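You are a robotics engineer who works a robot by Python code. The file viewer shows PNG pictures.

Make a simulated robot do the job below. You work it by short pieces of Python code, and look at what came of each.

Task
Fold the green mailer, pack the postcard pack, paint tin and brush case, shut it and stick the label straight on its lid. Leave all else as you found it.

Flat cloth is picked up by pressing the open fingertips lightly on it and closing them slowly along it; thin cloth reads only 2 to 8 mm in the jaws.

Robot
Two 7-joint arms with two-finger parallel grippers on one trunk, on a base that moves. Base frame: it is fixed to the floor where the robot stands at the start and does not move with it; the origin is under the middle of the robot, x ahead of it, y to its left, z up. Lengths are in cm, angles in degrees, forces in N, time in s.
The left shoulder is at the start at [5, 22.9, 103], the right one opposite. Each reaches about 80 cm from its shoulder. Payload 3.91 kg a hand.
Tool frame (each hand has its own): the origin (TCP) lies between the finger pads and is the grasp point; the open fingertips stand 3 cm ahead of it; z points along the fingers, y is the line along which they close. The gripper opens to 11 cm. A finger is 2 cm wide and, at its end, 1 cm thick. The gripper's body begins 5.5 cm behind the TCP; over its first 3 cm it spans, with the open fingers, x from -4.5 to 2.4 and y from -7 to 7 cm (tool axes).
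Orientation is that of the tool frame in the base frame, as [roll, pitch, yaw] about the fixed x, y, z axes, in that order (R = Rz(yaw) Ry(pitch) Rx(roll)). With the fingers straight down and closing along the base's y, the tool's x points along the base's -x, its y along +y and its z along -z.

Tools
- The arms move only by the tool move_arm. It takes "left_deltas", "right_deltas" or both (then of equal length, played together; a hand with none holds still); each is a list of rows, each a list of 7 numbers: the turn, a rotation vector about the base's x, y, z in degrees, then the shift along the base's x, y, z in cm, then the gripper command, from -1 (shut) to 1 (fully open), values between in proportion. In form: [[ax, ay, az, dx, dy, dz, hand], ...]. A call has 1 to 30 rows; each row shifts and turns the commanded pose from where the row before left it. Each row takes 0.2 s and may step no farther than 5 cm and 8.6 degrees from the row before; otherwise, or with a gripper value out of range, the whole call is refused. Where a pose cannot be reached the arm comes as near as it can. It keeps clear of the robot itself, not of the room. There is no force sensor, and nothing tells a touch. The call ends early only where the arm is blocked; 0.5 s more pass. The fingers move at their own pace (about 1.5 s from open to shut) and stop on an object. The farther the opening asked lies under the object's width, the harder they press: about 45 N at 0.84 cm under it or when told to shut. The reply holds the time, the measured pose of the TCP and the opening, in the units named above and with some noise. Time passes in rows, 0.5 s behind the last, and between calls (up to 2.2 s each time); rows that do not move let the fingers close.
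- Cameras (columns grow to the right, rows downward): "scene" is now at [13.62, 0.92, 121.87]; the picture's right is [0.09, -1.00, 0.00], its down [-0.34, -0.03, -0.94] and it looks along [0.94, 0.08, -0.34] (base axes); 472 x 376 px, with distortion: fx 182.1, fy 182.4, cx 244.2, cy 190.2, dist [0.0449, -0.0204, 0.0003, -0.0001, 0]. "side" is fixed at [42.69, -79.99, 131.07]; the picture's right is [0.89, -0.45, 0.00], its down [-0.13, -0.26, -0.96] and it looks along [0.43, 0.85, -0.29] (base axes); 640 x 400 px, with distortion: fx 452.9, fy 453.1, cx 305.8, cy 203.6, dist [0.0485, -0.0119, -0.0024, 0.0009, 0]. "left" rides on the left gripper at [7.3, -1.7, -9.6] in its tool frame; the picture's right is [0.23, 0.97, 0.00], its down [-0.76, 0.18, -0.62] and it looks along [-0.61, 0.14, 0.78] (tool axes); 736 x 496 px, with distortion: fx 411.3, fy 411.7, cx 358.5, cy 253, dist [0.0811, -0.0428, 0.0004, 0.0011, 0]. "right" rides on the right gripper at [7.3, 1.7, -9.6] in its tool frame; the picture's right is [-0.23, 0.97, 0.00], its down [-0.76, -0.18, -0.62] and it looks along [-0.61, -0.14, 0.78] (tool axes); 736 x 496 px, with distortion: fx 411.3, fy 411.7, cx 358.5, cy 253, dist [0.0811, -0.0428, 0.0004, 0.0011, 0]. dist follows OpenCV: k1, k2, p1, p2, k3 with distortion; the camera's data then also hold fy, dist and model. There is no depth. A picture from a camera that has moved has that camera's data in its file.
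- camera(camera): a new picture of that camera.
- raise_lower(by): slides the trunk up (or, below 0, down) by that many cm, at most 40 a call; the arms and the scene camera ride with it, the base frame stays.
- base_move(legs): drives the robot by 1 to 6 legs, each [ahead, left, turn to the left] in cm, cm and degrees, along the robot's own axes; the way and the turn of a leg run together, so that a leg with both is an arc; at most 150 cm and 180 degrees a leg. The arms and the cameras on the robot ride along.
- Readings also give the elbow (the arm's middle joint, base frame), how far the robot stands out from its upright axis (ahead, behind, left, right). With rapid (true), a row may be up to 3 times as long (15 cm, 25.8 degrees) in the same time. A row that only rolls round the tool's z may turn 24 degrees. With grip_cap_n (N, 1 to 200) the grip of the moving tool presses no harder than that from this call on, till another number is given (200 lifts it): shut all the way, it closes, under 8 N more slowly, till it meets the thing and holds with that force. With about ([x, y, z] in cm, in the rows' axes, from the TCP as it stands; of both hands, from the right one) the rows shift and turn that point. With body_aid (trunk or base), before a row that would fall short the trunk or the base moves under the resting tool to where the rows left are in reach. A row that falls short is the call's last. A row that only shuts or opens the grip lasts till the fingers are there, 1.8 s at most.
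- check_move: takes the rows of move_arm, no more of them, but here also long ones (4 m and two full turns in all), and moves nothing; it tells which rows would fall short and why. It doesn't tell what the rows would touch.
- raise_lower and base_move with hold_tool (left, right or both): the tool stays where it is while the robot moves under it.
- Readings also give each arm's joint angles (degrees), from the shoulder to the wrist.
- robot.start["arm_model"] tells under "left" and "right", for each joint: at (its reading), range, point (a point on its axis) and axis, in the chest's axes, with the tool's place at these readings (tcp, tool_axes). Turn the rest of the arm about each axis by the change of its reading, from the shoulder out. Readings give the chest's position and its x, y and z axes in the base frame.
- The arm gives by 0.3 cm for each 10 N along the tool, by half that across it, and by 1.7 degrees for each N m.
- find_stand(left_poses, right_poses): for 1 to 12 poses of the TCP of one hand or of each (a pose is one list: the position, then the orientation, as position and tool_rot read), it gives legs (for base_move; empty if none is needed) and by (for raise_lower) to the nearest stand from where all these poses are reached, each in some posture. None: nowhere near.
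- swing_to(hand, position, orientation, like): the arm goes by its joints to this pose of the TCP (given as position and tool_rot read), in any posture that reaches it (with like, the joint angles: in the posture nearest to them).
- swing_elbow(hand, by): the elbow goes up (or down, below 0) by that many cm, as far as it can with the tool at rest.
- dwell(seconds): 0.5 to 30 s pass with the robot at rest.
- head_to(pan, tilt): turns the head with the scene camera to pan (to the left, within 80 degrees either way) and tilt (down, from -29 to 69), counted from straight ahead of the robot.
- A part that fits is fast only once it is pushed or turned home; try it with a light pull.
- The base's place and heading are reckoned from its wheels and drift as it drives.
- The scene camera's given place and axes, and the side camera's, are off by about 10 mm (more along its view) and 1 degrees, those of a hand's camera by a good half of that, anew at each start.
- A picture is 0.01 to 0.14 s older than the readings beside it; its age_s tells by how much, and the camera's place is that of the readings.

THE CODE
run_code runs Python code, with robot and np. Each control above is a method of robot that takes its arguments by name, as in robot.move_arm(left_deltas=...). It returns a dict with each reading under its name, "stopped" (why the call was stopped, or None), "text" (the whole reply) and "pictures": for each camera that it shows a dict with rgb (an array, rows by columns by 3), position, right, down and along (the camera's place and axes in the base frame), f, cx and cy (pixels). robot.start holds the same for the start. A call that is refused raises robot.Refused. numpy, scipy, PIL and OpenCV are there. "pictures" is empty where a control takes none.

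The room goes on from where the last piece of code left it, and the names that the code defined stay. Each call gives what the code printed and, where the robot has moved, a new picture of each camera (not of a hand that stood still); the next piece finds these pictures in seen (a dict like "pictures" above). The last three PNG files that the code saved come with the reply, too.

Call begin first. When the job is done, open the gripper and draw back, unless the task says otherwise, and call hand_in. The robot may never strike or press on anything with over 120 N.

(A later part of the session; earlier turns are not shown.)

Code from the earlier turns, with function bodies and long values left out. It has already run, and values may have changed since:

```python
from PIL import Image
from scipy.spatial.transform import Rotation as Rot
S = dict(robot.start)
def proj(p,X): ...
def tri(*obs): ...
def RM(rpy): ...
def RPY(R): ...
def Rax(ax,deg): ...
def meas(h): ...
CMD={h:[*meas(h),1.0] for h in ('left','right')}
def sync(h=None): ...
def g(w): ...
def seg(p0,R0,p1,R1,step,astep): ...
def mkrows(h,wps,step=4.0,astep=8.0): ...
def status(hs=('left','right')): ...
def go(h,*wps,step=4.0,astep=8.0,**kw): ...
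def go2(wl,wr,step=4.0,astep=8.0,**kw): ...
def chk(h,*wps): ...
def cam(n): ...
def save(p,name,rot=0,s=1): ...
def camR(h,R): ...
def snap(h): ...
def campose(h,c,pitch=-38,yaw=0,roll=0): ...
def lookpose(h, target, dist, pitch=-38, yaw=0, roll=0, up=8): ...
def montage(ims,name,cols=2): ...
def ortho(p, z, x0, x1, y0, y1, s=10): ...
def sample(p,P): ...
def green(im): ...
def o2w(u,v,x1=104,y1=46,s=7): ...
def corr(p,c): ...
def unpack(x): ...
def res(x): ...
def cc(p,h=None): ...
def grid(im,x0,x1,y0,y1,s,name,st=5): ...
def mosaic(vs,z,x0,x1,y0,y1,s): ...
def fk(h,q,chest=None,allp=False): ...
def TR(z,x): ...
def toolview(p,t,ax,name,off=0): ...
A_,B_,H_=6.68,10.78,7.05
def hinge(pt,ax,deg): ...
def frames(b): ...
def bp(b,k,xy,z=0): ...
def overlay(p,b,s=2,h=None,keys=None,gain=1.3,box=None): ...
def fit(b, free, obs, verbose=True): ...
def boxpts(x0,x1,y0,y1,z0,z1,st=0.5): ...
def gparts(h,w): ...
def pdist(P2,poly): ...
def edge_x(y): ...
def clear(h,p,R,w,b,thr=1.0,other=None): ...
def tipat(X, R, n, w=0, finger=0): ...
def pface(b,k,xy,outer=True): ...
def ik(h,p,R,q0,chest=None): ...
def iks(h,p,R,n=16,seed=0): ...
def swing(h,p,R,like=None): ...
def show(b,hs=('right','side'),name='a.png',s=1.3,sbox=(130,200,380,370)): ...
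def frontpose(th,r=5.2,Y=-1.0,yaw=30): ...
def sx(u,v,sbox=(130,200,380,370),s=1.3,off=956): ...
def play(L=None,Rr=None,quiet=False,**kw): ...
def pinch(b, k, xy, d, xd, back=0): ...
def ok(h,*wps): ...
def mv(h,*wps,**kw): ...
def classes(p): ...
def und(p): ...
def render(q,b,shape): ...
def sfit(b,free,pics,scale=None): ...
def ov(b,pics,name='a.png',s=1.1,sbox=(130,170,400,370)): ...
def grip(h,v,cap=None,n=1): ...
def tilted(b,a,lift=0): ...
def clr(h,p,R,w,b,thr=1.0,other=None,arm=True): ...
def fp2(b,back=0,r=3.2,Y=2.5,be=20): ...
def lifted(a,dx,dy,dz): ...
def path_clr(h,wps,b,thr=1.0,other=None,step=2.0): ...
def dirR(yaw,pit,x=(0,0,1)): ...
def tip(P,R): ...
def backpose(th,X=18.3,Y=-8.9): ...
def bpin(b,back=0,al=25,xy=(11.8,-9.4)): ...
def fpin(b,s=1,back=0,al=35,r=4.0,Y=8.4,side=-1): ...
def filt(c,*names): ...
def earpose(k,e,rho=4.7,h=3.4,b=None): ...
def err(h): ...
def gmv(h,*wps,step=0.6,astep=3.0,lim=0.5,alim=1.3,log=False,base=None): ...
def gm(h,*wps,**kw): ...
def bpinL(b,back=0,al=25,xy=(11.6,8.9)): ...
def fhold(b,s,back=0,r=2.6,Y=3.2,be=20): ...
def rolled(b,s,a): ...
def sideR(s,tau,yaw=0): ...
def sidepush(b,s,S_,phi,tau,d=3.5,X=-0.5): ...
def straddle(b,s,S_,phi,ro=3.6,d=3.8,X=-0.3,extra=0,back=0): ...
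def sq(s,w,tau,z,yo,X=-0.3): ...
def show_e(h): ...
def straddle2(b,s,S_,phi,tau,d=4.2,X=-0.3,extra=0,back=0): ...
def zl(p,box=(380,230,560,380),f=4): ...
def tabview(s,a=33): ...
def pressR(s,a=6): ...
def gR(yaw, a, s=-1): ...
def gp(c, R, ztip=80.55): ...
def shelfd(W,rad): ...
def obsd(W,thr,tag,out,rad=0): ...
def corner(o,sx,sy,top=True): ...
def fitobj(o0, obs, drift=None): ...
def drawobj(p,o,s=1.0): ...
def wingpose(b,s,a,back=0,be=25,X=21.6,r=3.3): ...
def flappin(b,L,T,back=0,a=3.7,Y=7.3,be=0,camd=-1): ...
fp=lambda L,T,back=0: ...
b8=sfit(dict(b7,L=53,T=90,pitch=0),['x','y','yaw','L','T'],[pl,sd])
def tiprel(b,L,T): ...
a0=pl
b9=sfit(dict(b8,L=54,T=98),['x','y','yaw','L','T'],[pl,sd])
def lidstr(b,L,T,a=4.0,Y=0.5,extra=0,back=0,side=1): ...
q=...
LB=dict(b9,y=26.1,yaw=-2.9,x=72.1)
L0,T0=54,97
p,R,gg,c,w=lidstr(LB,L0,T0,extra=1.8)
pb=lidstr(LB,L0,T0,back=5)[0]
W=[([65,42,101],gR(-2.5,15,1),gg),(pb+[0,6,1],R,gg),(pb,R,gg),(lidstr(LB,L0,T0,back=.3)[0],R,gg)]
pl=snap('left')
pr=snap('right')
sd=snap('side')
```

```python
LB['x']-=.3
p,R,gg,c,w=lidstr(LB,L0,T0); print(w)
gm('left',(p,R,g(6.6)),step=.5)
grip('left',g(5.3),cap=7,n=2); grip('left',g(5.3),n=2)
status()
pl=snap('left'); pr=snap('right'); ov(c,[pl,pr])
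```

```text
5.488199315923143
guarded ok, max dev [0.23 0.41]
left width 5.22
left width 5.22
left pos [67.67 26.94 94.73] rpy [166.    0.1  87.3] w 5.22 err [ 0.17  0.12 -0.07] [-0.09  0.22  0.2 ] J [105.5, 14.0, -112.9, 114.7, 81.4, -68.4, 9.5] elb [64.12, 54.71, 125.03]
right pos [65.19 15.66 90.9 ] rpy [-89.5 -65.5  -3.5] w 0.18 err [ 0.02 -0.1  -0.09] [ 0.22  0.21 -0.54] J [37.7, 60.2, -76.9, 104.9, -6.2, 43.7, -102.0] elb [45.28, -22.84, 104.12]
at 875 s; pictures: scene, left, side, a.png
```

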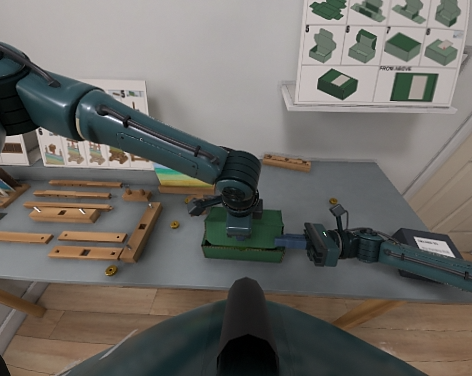

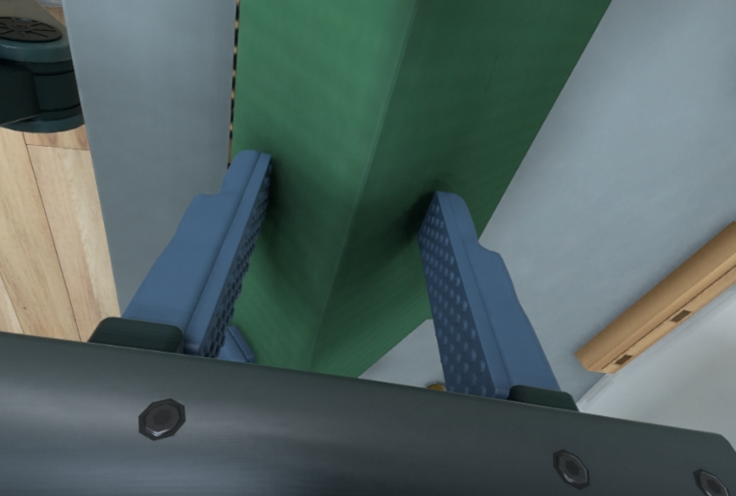

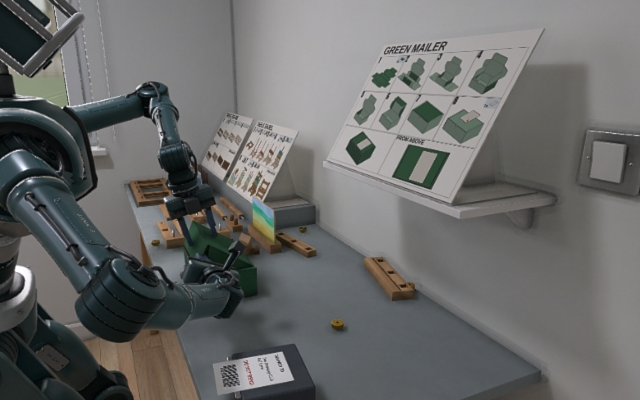

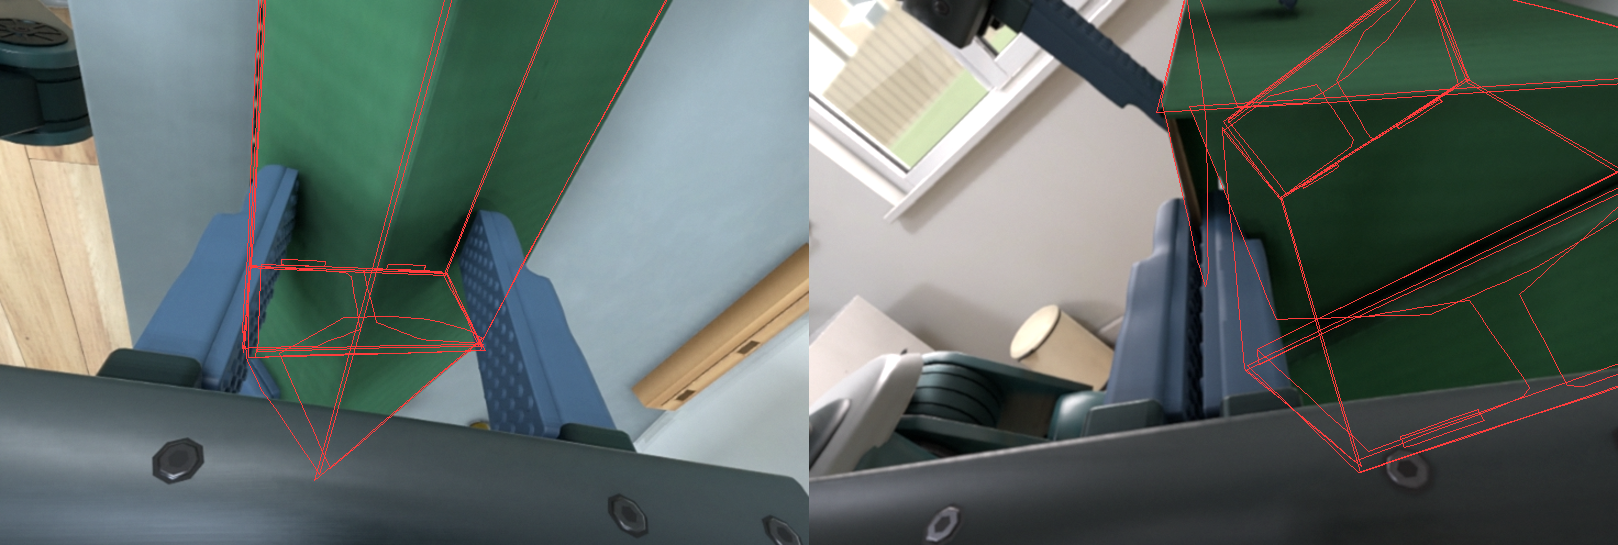

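```python
p,R,_=CMD['right']; n=-frames(c)['T'][:3,2]
grip('right',-1,cap=3)
go('right',(p+n*.2,R,g(.65))); go('right',(p+n*.42,R,g(1.05)))
a0=snap('left')
gm('right',(p+n*.45-R[:,2]*3.2,R),step=.6)
status()
pl=snap('left'); pr=snap('right'); Image.fromarray(np.concatenate([a0['rgb'],pl['rgb']],1)).save('a.png')
```

```text
right width 0.3
right pos [65.01 15.73 91.13] rpy [-90.5 -65.7  -2.3] w 0.7 err [ 0.02 -0.04  0.04] [-0.2   0.03 -0.26] J [38.0, 60.4, -77.1, 105.4, -6.8, 43.7, -101.6] elb [45.44, -22.7, 104.37]
right pos [64.75 15.89 91.19] rpy [-90.6 -65.6  -2.2] w 1.04 err [-0.05  0.11  0.  ] [-0.24  0.13 -0.25] J [37.8, 60.6, -77.0, 106.0, -6.8, 43.2, -101.7] elb [45.44, -22.7, 104.37]
guarded ok, max dev [0.22 0.31]
left pos [67.59 26.85 94.96] rpy [166.    0.1  87.3] w 5.24 err [0.09 0.03 0.16] [-0.09  0.22  0.2 ] J [105.6, 14.0, -112.8, 114.7, 81.5, -68.4, 9.4] elb [64.16, 54.96, 124.87]
right pos [64.56 12.62 91.14] rpy [-90.5 -65.7  -2.2] w 1.01 err [-0.07  0.03 -0.06] [-0.2   0.02 -0.16] J [36.5, 64.5, -75.7, 104.6, -6.0, 48.5, -102.5] elb [43.92, -23.67, 105.41]
at 881 s; pictures: scene, right, side, a.png
```

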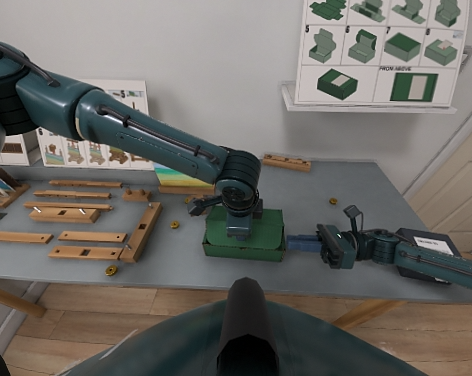

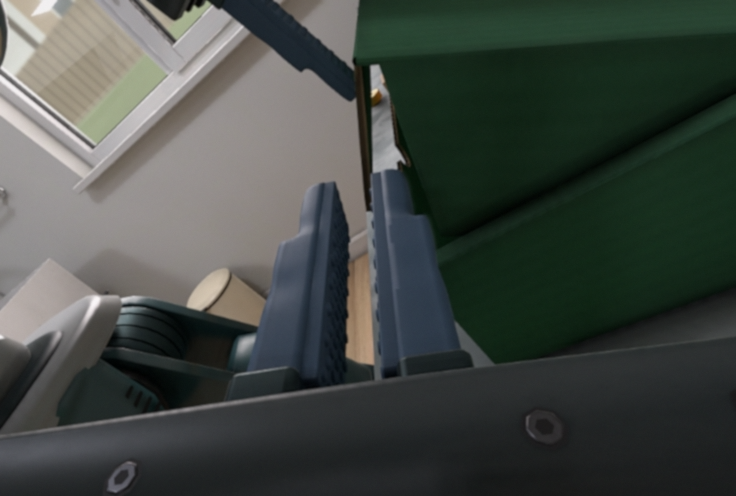

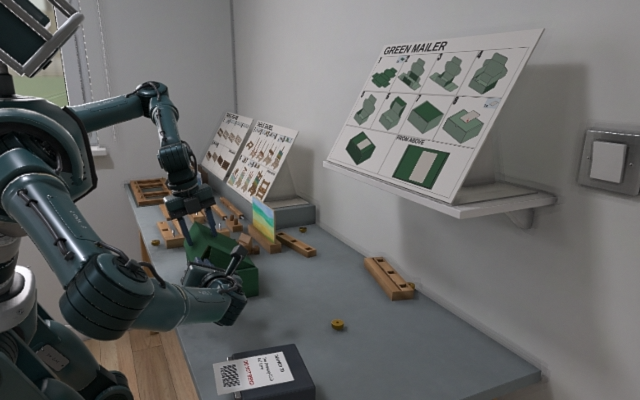

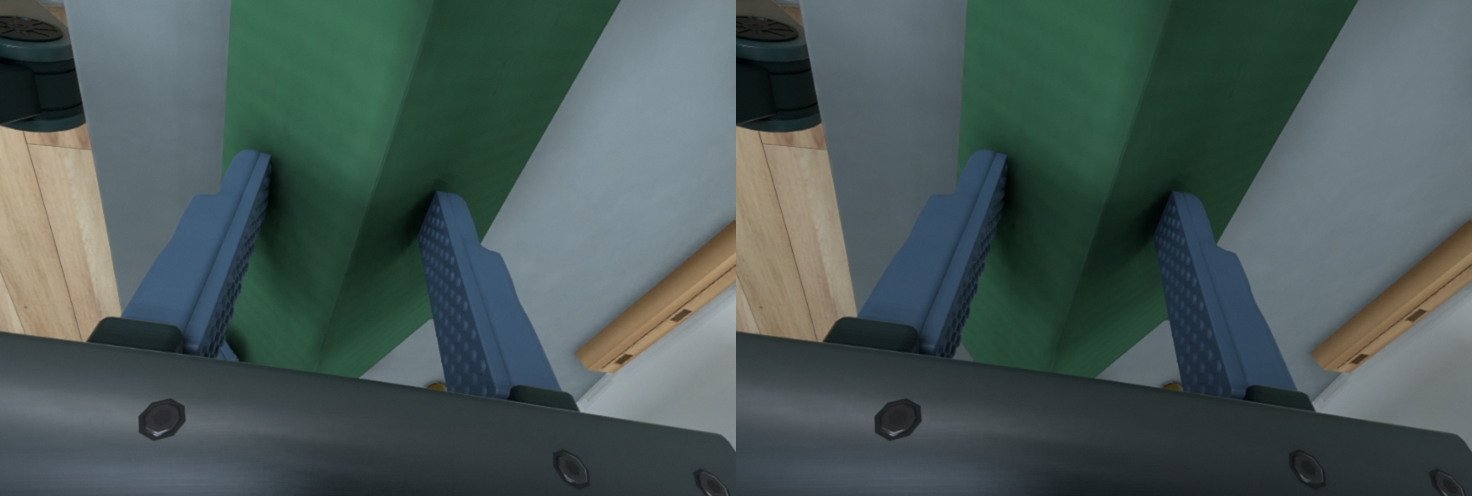

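```python
p,R,_=CMD['right']
mv('right',(p-R[:,2]*3.5,R)); mv('right',(p-R[:,2]*3.5+[-.6,0,0],R,g(9)),grip_cap_n=30); grip('right',g(9))
pl=snap('left'); pr=snap('right'); sd=snap('side')
b10=sfit(dict(LB,L=54,T=93),['x','y','yaw','L','T'],[pl,pr]); print(tiprel(b10,b10['L'],b10['T']),cc(pr)['position'])
ov(b10,[pl,pr])
```

```text
right pos [64.36  8.99 91.04] rpy [-90.5 -65.7  -2.3] w 1.01 err [-0.12 -0.1  -0.16] [-0.2   0.03 -0.26] J [35.1, 68.2, -74.5, 102.3, -5.0, 54.6, -103.4] elb [42.41, -24.6, 106.83]
right pos [63.82  9.06 91.03] rpy [-90.5 -65.7  -2.3] w 9.05 err [-0.06 -0.03 -0.17] [-0.2   0.03 -0.26] J [37.0, 69.4, -77.5, 103.8, -3.4, 53.9, -105.1] elb [42.48, -24.77, 107.47]
right width 9.04
{'x': 72.28, 'y': 25.2, 'yaw': -4.0, 'L': 55.76, 'T': 89.71} cost 0.8
[-1.13  1.68] [67.59 -0.39 96.86]
at 883 s; pictures: scene, right, side, a.png
```

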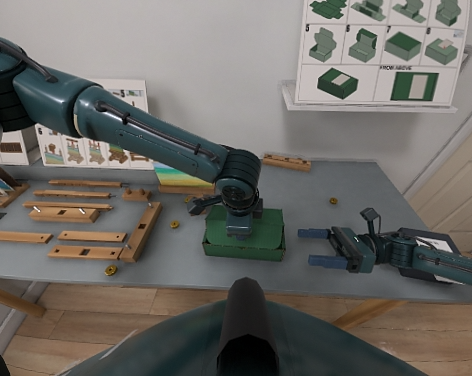

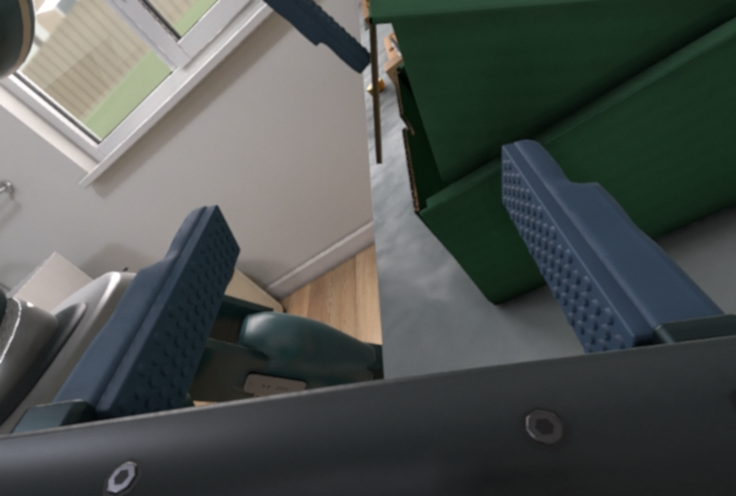

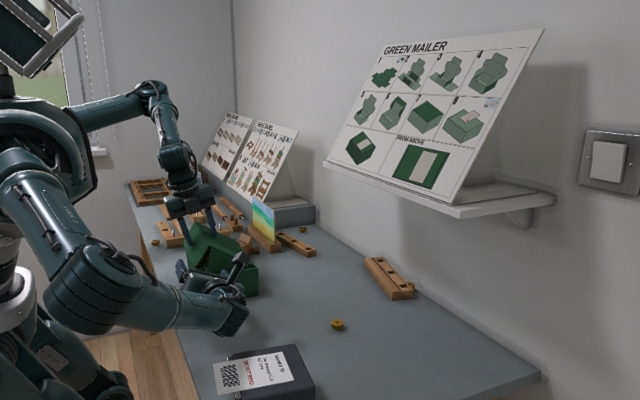

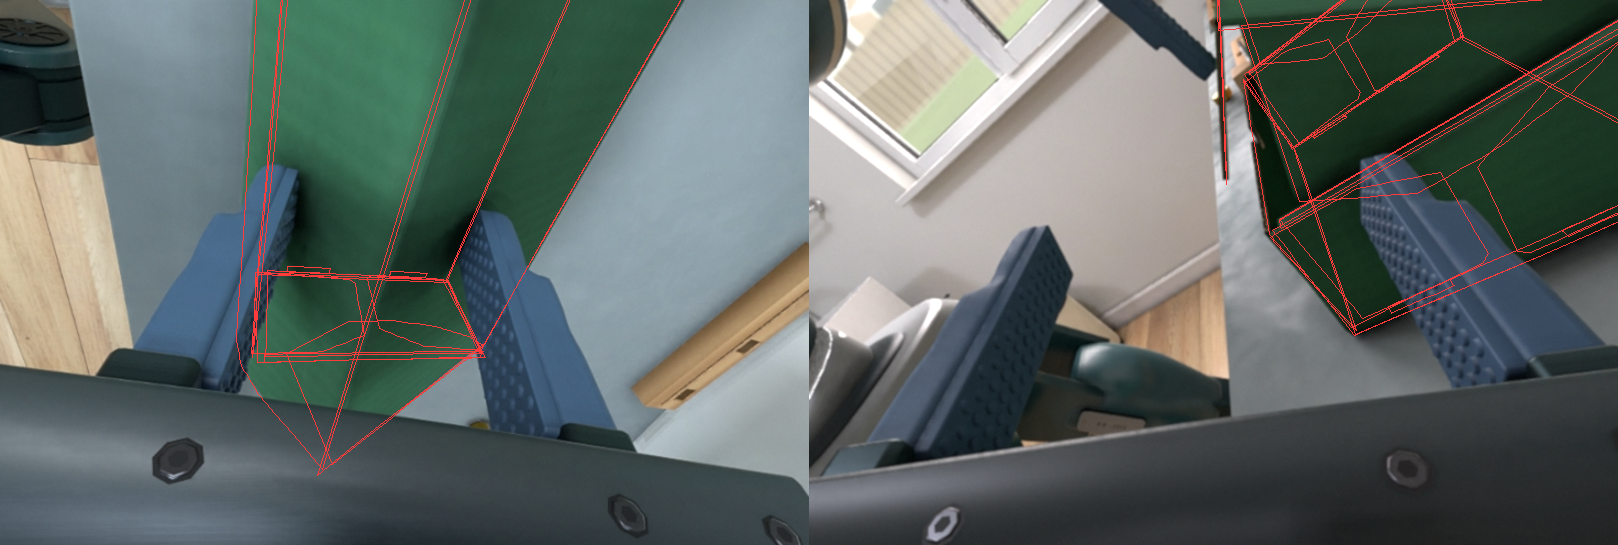

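```python
LB=dict(b10)
def contacts(c):
    p,R=meas('left'); w=S['left_grip_width']; fr=frames(c); out=[]
    for k,sg in(('L',1),('T',-1)):
        P=p+R@[0,sg*w/2,3]; out.append((P-fr[k][:3,3])@fr[k][:3,:3])
    return out
print(contacts(LB))
ca,cb=contacts(LB); aa=((26.77-ca[0])+(cb[0]-26.77))/2; Yc=ca[1]
p,R,gg,c,w=lidstr(LB,LB['L'],LB['T'],a=aa,Y=Yc); off=CMD['left'][0]-p; print(aa,w,off,RPY(R))
off[1]=0
ls=lambda L,T,extra=0: (lambda t:(t[0]+off,t[1],t[2]))(lidstr(LB,L,T,a=aa,Y=Yc,extra=extra))
dw=5.3-w
for L,T in ((55,95),(54,100),(54,105)):
    gm('left',ls(L,T,dw),step=.6,astep=4) if False else go('left',ls(L,T,dw),step=.5,astep=3,grip_cap_n=14)
    pl=snap('left'); pr=snap('right'); b11=sfit(dict(LB,L=L,T=T),['x','yaw','L','T'],[pl,pr]); print(tiprel(b11,b11['L'],b11['T']),np.round(contacts(b11),2))
ov(b11,[pl,pr])
```

```text
[array([23.32,  1.41, -0.28]), array([30.39,  1.29, -0.21])]
3.5372809666111156 5.1915492315258716 [-0.23 -0.11 -0.16] [167.67   0.    86.  ]
left pos [67.61 27.06 95.07] rpy [165.9  -0.1  86. ] w 5.06 err [0.   0.14 0.24] [ 0.11  0.11 -0.  ] J [106.7, 14.2, -113.5, 115.1, 82.0, -67.3, 8.1] elb [63.76, 55.15, 125.19]
{'x': 72.57, 'yaw': -4.16, 'L': 58.31, 'T': 85.21} cost 0.8
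[-1.61  1.31] [[23.67  1.5  -0.59]
 [29.82  1.49 -0.37]]
left pos [67.82 26.94 94.84] rpy [164.2  -0.1  86.1] w 5.1 err [ 0.07  0.03 -0.07] [ 0.09 -0.09  0.1 ] J [107.0, 13.9, -113.8, 115.7, 80.2, -67.4, 9.6] elb [64.01, 54.65, 125.23]
{'x': 72.94, 'yaw': -4.6, 'L': 57.28, 'T': 84.39} cost 0.8
[-1.66  1.63] [[23.68  1.36 -0.26]
 [30.33  1.31 -0.13]]
left pos [67.82 26.98 95.08] rpy [161.7  -0.4  86. ] w 4.78 err [0.05 0.07 0.27] [ 0.39 -0.11 -0.01] J [107.3, 13.3, -114.4, 117.0, 77.1, -67.7, 12.5] elb [63.79, 54.59, 125.82]
{'x': 73.07, 'yaw': -3.91, 'L': 57.17, 'T': 101.29} cost 5.6
[-0.01  0.73] [[24.    1.42 -0.43]
 [29.92  1.44 -1.06]]
at 886 s; pictures: scene, left, side, a.png
```

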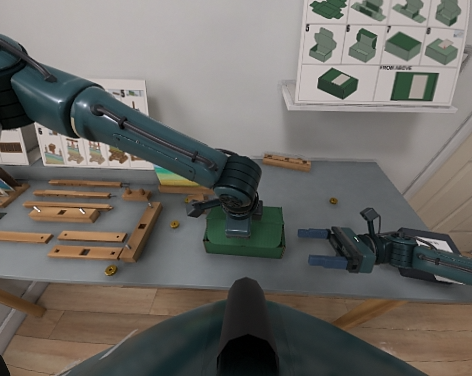

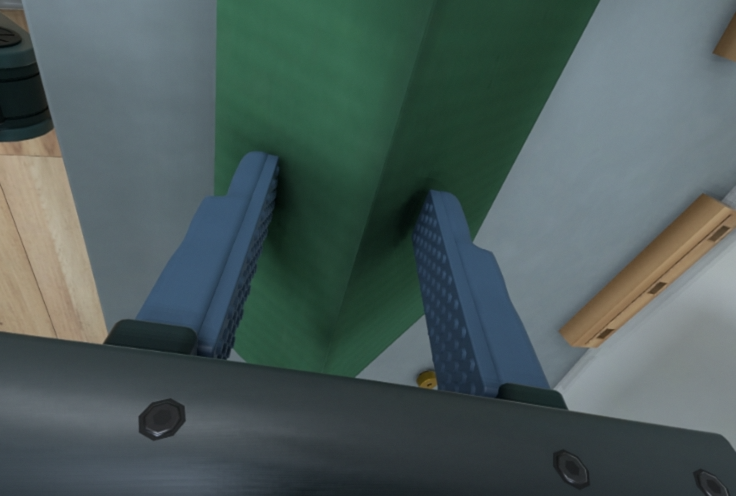

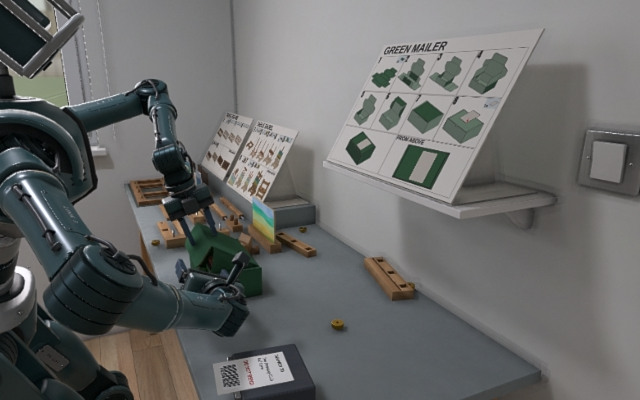

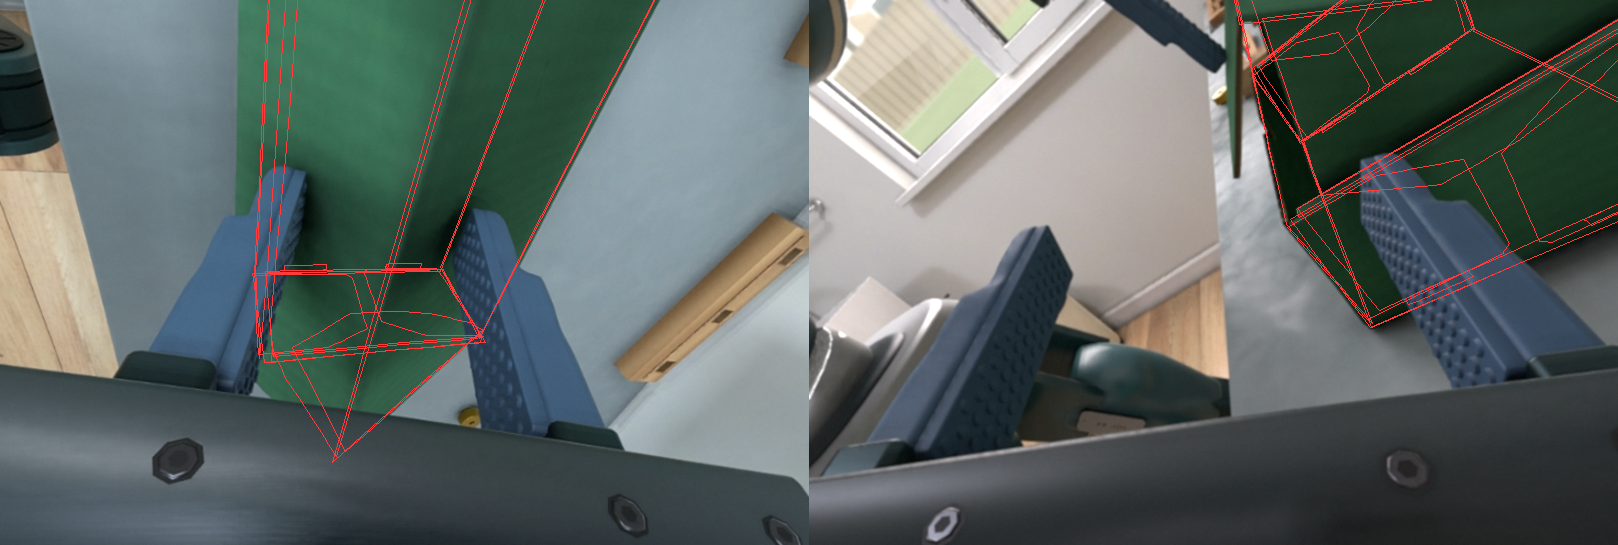

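```python
LB=sfit(dict(LB,x=73.1,L=57.5,T=83),['x','y','yaw','L','T'],[pl,pr]); print(tiprel(LB,LB['L'],LB['T']),np.round(contacts(LB),2))
WS=9.0
def stop(b,gap=0,Y=1.2,z=4.0,t=40,yw=7):
    R=Rax('z',b['yaw']+yw)@TR([0,np.cos(np.radians(t)),-np.sin(np.radians(t))],[0,0,1])
    n=frames(b)['base'][:3,0]; X=bp(b,'B',(A_+z,Y),-.205)+n*gap
    sg=1 if R[:,1]@n<0 else -1
    return tipat(X,R,n,w=WS,finger=sg),R,g(WS)
q=np.array(S['right_joint angles']); p0,R0,_=CMD['right']
ps_,Rs,gs=stop(LB,1.2); print(ps_,Rs.round(2))
W=[([66,1,95],R0,gs),([78,2,95],Rs,gs),(ps_+[0,-13,5],Rs),(ps_+[0,-5,2.5],Rs),(ps_,Rs),stop(LB,0)]
p_,R_=p0,R0
for w_ in W:
    rv,d,n=seg(p_,R_,np.array(w_[0],float),w_[1],2,6)
    for i in range(1,n+1): q,e=ik('right',p_+d*i/n,Rot.from_rotvec(rv*i/n,degrees=True).as_matrix()@R_,q)
    p_,R_=np.array(w_[0],float),w_[1]; print(p_.round(1),q.round(),round(e,2),fk('right',q,allp=True)[2][3].round())
path_clr('right',W,LB,1.5,other=(*meas('left'),4.8)); print(ok('right',*W))
```

```text
{'x': 73.14, 'y': 25.1, 'yaw': -4.02, 'L': 58.25, 'T': 84.97} cost 0.8
[-1.63  1.34] [[24.07  1.52 -0.59]
 [29.86  1.53 -0.28]]
[86.82 23.51 86.  ] [[-0.03  1.   -0.04]
 [ 0.64  0.05  0.77]
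 [ 0.77  0.   -0.64]]
[66.  1. 95.] [ 41.  76. -75.  97.  -2.  68. -99.] 0.0 [ 41. -26. 111.]
[78.  2. 95.] [ 69.  60. -79.  84. -49.  69. -83.] 0.0 [ 51. -23. 112.]
[86.8 10.5 91. ] [ 70.  36. -80.  57. -52.  69. -86.] 0.0 [ 59. -13. 109.]
[86.8 18.5 88.5] [ 69.  27. -82.  57. -54.  62. -82.] 0.0 [ 61.  -9. 107.]
[86.8 23.5 86. ] [ 67.  19. -83.  51. -55.  58. -82.] 0.0 [ 62.  -5. 106.]
[85.6 23.6 86. ] [ 67.  22. -84.  57. -56.  56. -79.] 0.0 [ 62.  -6. 106.]
right {'hands': (9.5, 5), 'body:disp': (0.0, 0), 'body:shelf': (1.93, 2), 'f-:B': (0.05, 5), 'f-:L': (0.17, 5), 'body:B': (0.81, 5), 'body:L': (0.81, 5)}
True
at 886 s; pictures: scene, side
```

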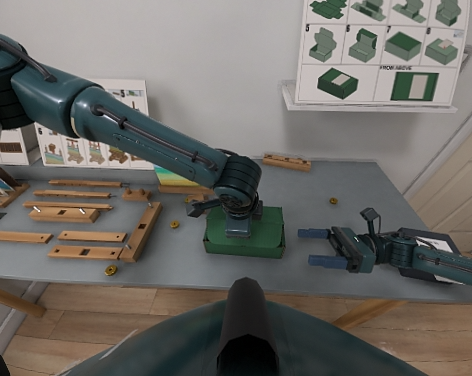

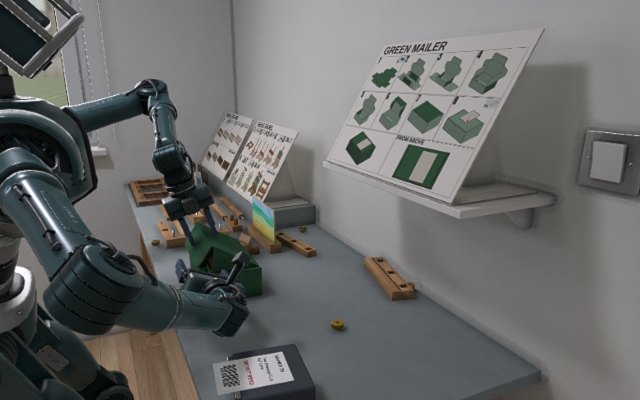

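```python
st=lambda b,gap=0: stop(b,gap,t=36)
ps_,Rs,gs=st(LB,1.2)
W=[([64,8,97],R0,gs),([68,3,98],R0),([78,3,93],Rs,gs),(ps_+[0,-15,1.5],Rs),(ps_+[0,-5,.5],Rs),(ps_,Rs)]
path_clr('right',W,LB,2.0,other=(*meas('left'),4.8))
mv('right',*W[:4],step=3); gm('right',*W[4:],step=1.5)
status()
pl=snap('left'); pr=snap('right'); sd=snap('side'); ov(LB,[pr,sd])
```

```text
right {'hands': (10.9, 5), 'body:disp': (1.96, 0), 'f-:SR': (1.68, 4), 'f-:B': (1.26, 5), 'f-:L': (1.36, 5), 'f-:eBR': (1.98, 4), 'body:SR': (1.91, 5), 'body:B': (1.96, 5), 'body:L': (1.96, 5)}
right pos [86.74  8.52 87.14] rpy [-179.5  -54.1   92.8] w 9.04 err [-0.08  0.1  -0.2 ] [0.09 0.3  0.23] J [65.6, 33.6, -78.1, 48.3, -47.4, 72.5, -95.6] elb [59.36, -12.41, 106.55]
guarded ok, max dev [0.26 0.37]
left pos [67.82 26.92 95.03] rpy [161.9  -0.1  86. ] w 4.58 err [0.05 0.01 0.22] [ 0.11  0.11 -0.  ] J [107.4, 13.6, -114.1, 117.0, 77.5, -67.6, 12.1] elb [64.0, 54.39, 125.7]
right pos [86.8  23.45 85.65] rpy [-179.5  -54.1   92.6] w 9.04 err [-0.02  0.03 -0.19] [0.09 0.3  0.03] J [66.0, 19.3, -82.6, 49.3, -50.1, 58.9, -86.3] elb [62.0, -5.01, 105.31]
at 896 s; pictures: scene, right, side, a.png
```

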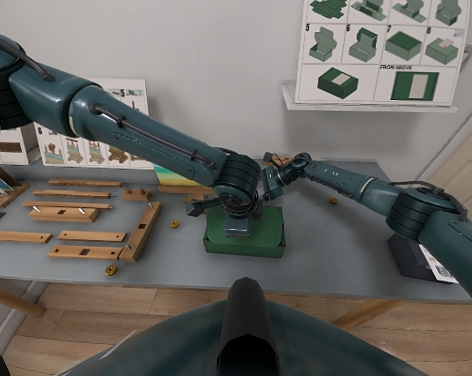

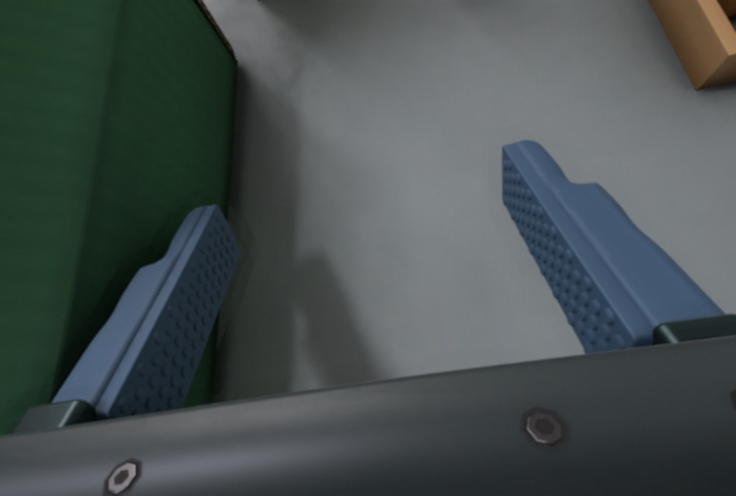

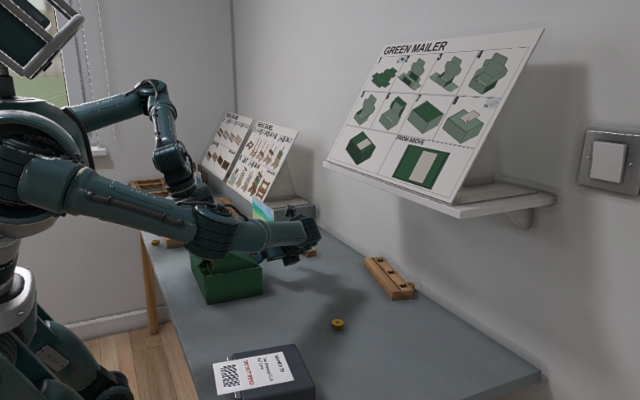

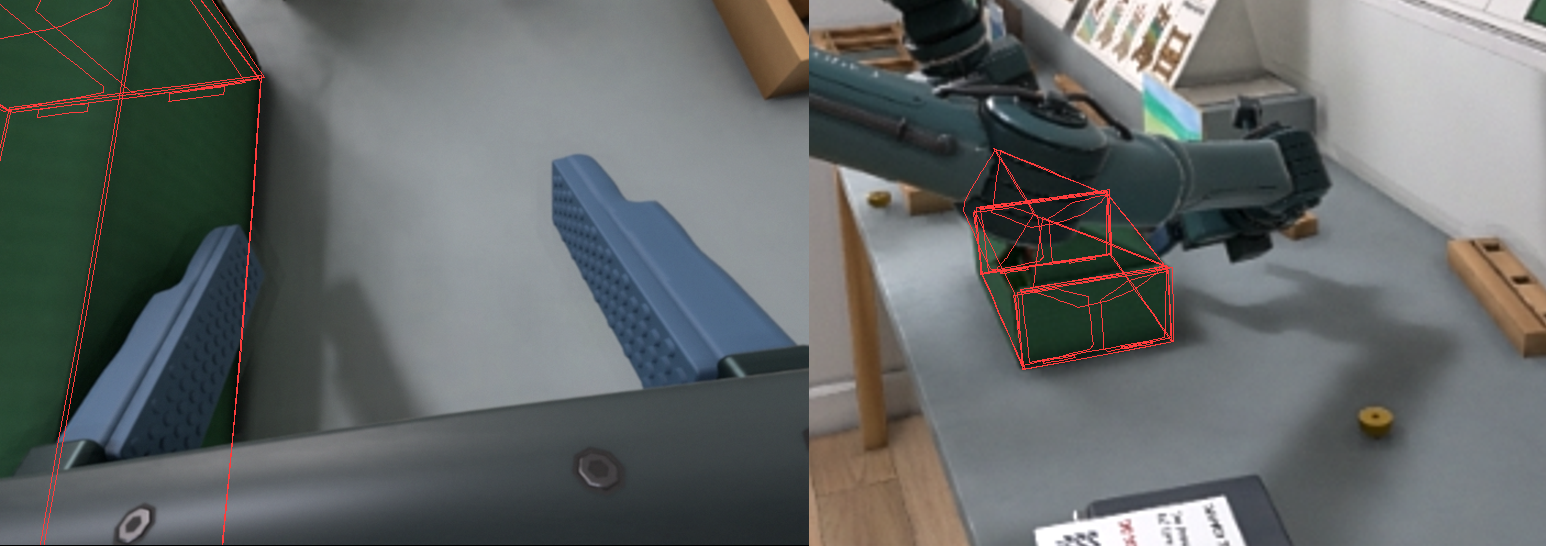

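```python
n=frames(LB)['base'][:3,0]
gm('right',st(LB,0.0)[:2],step=.4)
pl=snap('left'); print(sfit(LB,['x','L','T'],[pl])['T'])
for i in range(5):
    go2([(CMD['left'][0]-n*.6,None)],[(CMD['right'][0]-n*.6,None)],step=.6,quiet=True)
    if max(np.linalg.norm(err(h)[0]) for h in('left','right'))>.65: print('guard'); break
LB['x']-=n[0]*.6*(i+1); LB['y']-=n[1]*.6*(i+1)
status()
pl=snap('left'); pr=snap('right'); sd=snap('side')
LB=sfit(LB,['x','y','yaw','L','T'],[pl,pr]); print(tiprel(LB,LB['L'],LB['T']),np.round(contacts(LB),2)); ov(LB,[pl,pr])
```

```text
guarded ok, max dev [0.23 0.26]
{'x': 73.37, 'L': 57.47, 'T': 84.26} cost 0.2
84.26252940924009
left pos [64.83 27.22 94.87] rpy [162.    0.   86.1] w 4.63 err [0.06 0.1  0.06] [0.01 0.22 0.1 ] J [107.5, 13.1, -113.7, 122.5, 75.7, -69.3, 18.3] elb [63.91, 54.36, 125.61]
right pos [82.73 23.67 85.9 ] rpy [-179.4  -54.1   92.5] w 9.0 err [ 0.1  -0.04  0.06] [0.08 0.36 0.01] J [64.7, 27.1, -84.6, 66.2, -52.9, 51.5, -79.3] elb [60.27, -8.85, 105.07]
{'x': 70.42, 'y': 24.96, 'yaw': -4.54, 'L': 59.05, 'T': 83.27} cost 0.8
[-1.8   1.24] [[24.28  1.84 -0.32]
 [29.99  1.79 -0.36]]
at 900 s; pictures: scene, right, left, side, a.png
```

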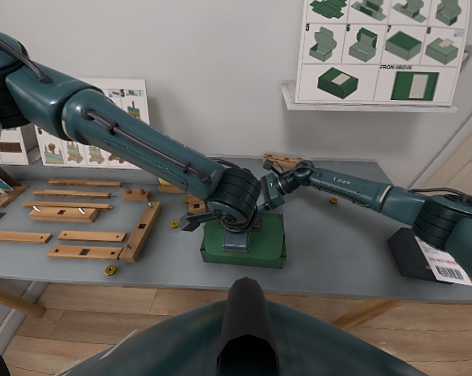

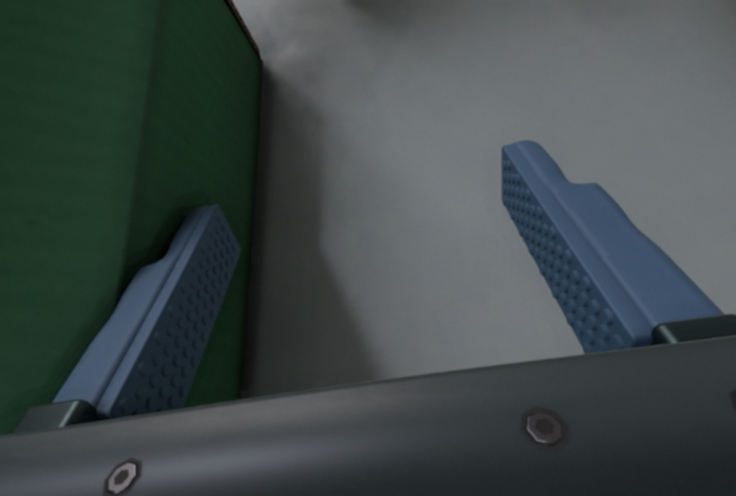

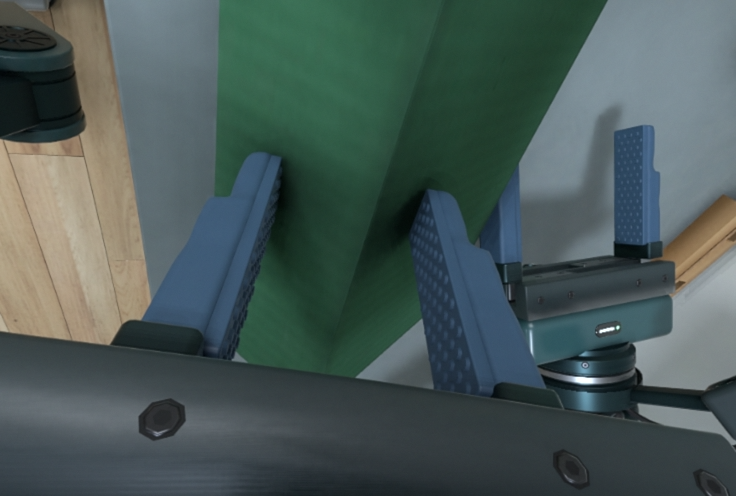

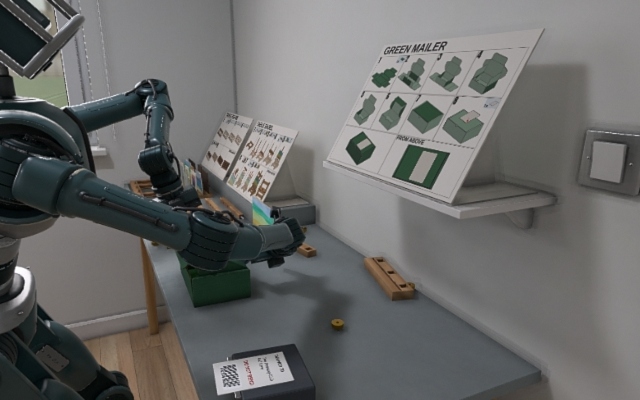

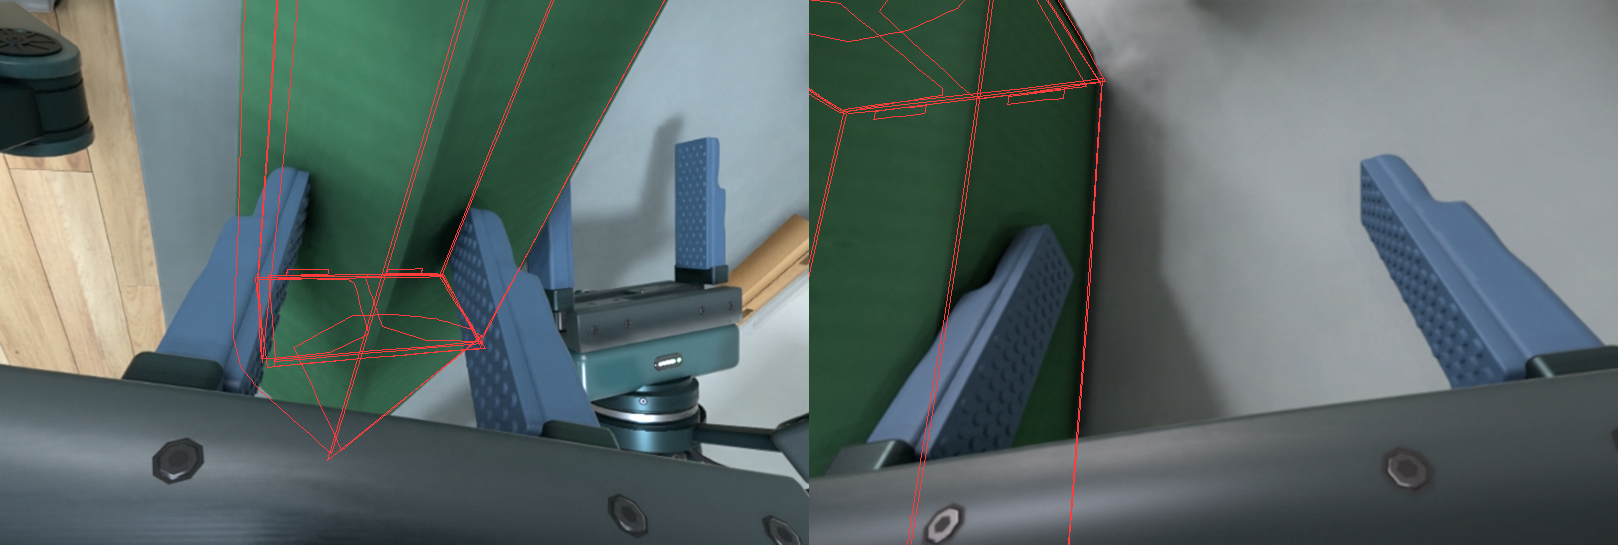

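```python
LB['L']=58.5; LB['T']=83.5
def Bpt(b,L,T,a): return bp(dict(b,L=L,T=T),'T',(26.77+a,1.8),-.205)
aB=3.2; pL0=CMD['left'][0].copy(); B0=Bpt(LB,LB['L'],LB['T'],aB)
for L,T in ((55.5,91),(54,98),(54,104)):
    d=Bpt(LB,L,T,aB)-B0
    gm('left',(pL0+d,None),step=.4)
    pl=snap('left'); pr=snap('right'); b11=sfit(dict(LB,L=L,T=T-2),['x','yaw','L','T'],[pl,pr]); print(d,tiprel(b11,b11['L'],b11['T']),np.round(contacts(b11),2).tolist())
status(); ov(b11,[pl,pr])
```

```text
guarded ok, max dev [0.32 0.33]
{'x': 70.38, 'yaw': -4.39, 'L': 55.84, 'T': 89.52} cost 0.8
[ 0.56 -0.04  0.43] [-1.15  1.67] [[24.23, 1.81, -0.56], [29.83, 1.78, -0.45]]
guarded ok, max dev [0.28 0.33]
{'x': 70.14, 'yaw': -6.18, 'L': 52.33, 'T': 103.03} cost 1.6
[ 1.01 -0.08  0.56] [0.28 1.78] [[23.81, 1.83, -0.28], [30.25, 1.67, -0.63]]
guarded ok, max dev [0.27 0.43]
{'x': 70.53, 'yaw': -3.32, 'L': 56.44, 'T': 98.78} cost 1.6
[ 1.31 -0.1   0.42] [-0.26  1.02] [[23.65, 1.84, -0.93], [29.42, 1.9, -0.35]]
left pos [66.03 27.11 95.48] rpy [162.2   0.   85.9] w 4.6 err [-0.05  0.09  0.25] [ 0.03  0.42 -0.1 ] J [107.7, 13.9, -113.2, 120.4, 77.2, -69.0, 15.0] elb [63.85, 54.66, 125.62]
right pos [82.69 23.63 85.87] rpy [179.9 -54.1  92.8] w 9.0 err [ 0.06 -0.08  0.03] [ 0.1  -0.05 -0.26] J [64.6, 27.3, -84.6, 66.8, -53.1, 51.0, -79.3] elb [60.38, -9.11, 105.4]
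at 903 s; pictures: scene, left, side, a.png
```

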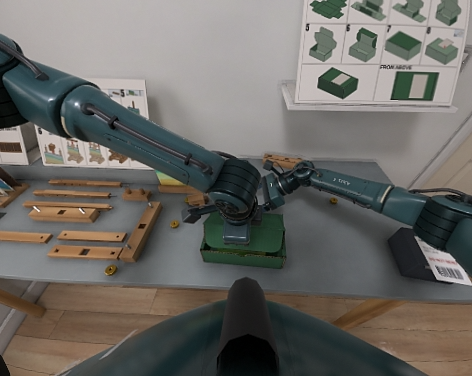

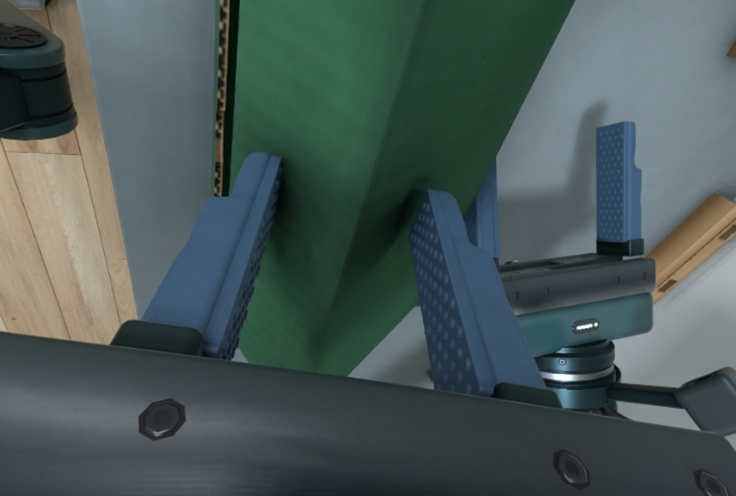

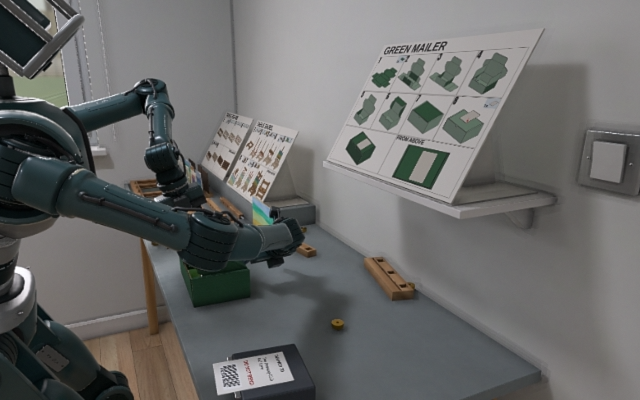

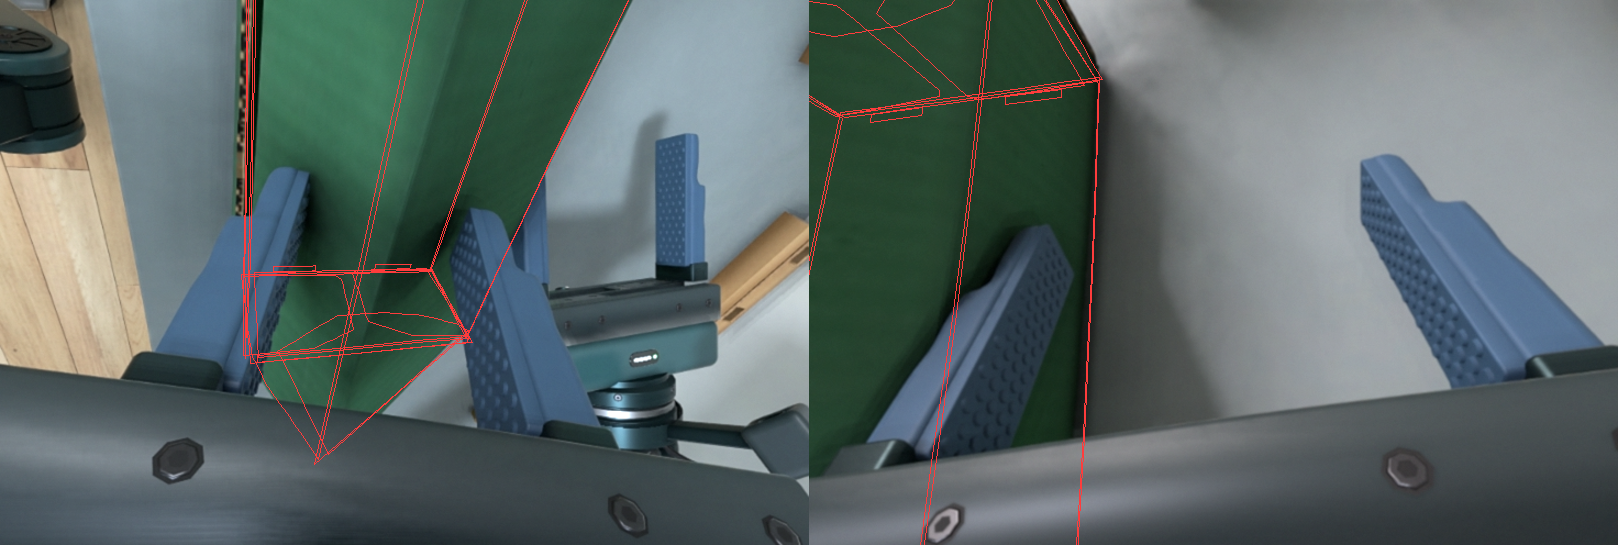

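```python
ims=[]
for L,T in ((57,105.5),(60,106),(63,106),(66,105.5)):
    d=Bpt(LB,L,T,aB)-B0
    gm('left',(pL0+d,None),step=.4)
    pl=snap('left'); ims.append(pl['rgb'][:380,130:530]); print(L,err('left'))
sc=snap('scene')
Image.fromarray(np.concatenate(ims,1)).save('a.png'); Image.fromarray(zl(sc,(190,195,310,285),9)).save('b.png')
```

```text
guarded ok, max dev [0.28 0.37]
57 (array([-0.05,  0.17,  0.21]), array([ 0.12,  0.31, -0.1 ]))
guarded ok, max dev [0.46 0.28]
60 (array([0.  , 0.18, 0.37]), array([-0.1 ,  0.02, -0.  ]))
guarded ok, max dev [0.38 0.28]
63 (array([0.03, 0.06, 0.23]), array([ 0.1 ,  0.01, -0.1 ]))
guarded ok, max dev [0.36 0.42]
66 (array([-0.  ,  0.15,  0.33]), array([ 0.28, -0.3 ,  0.09]))
at 907 s; pictures: scene, left, side, a.png, b.png
```

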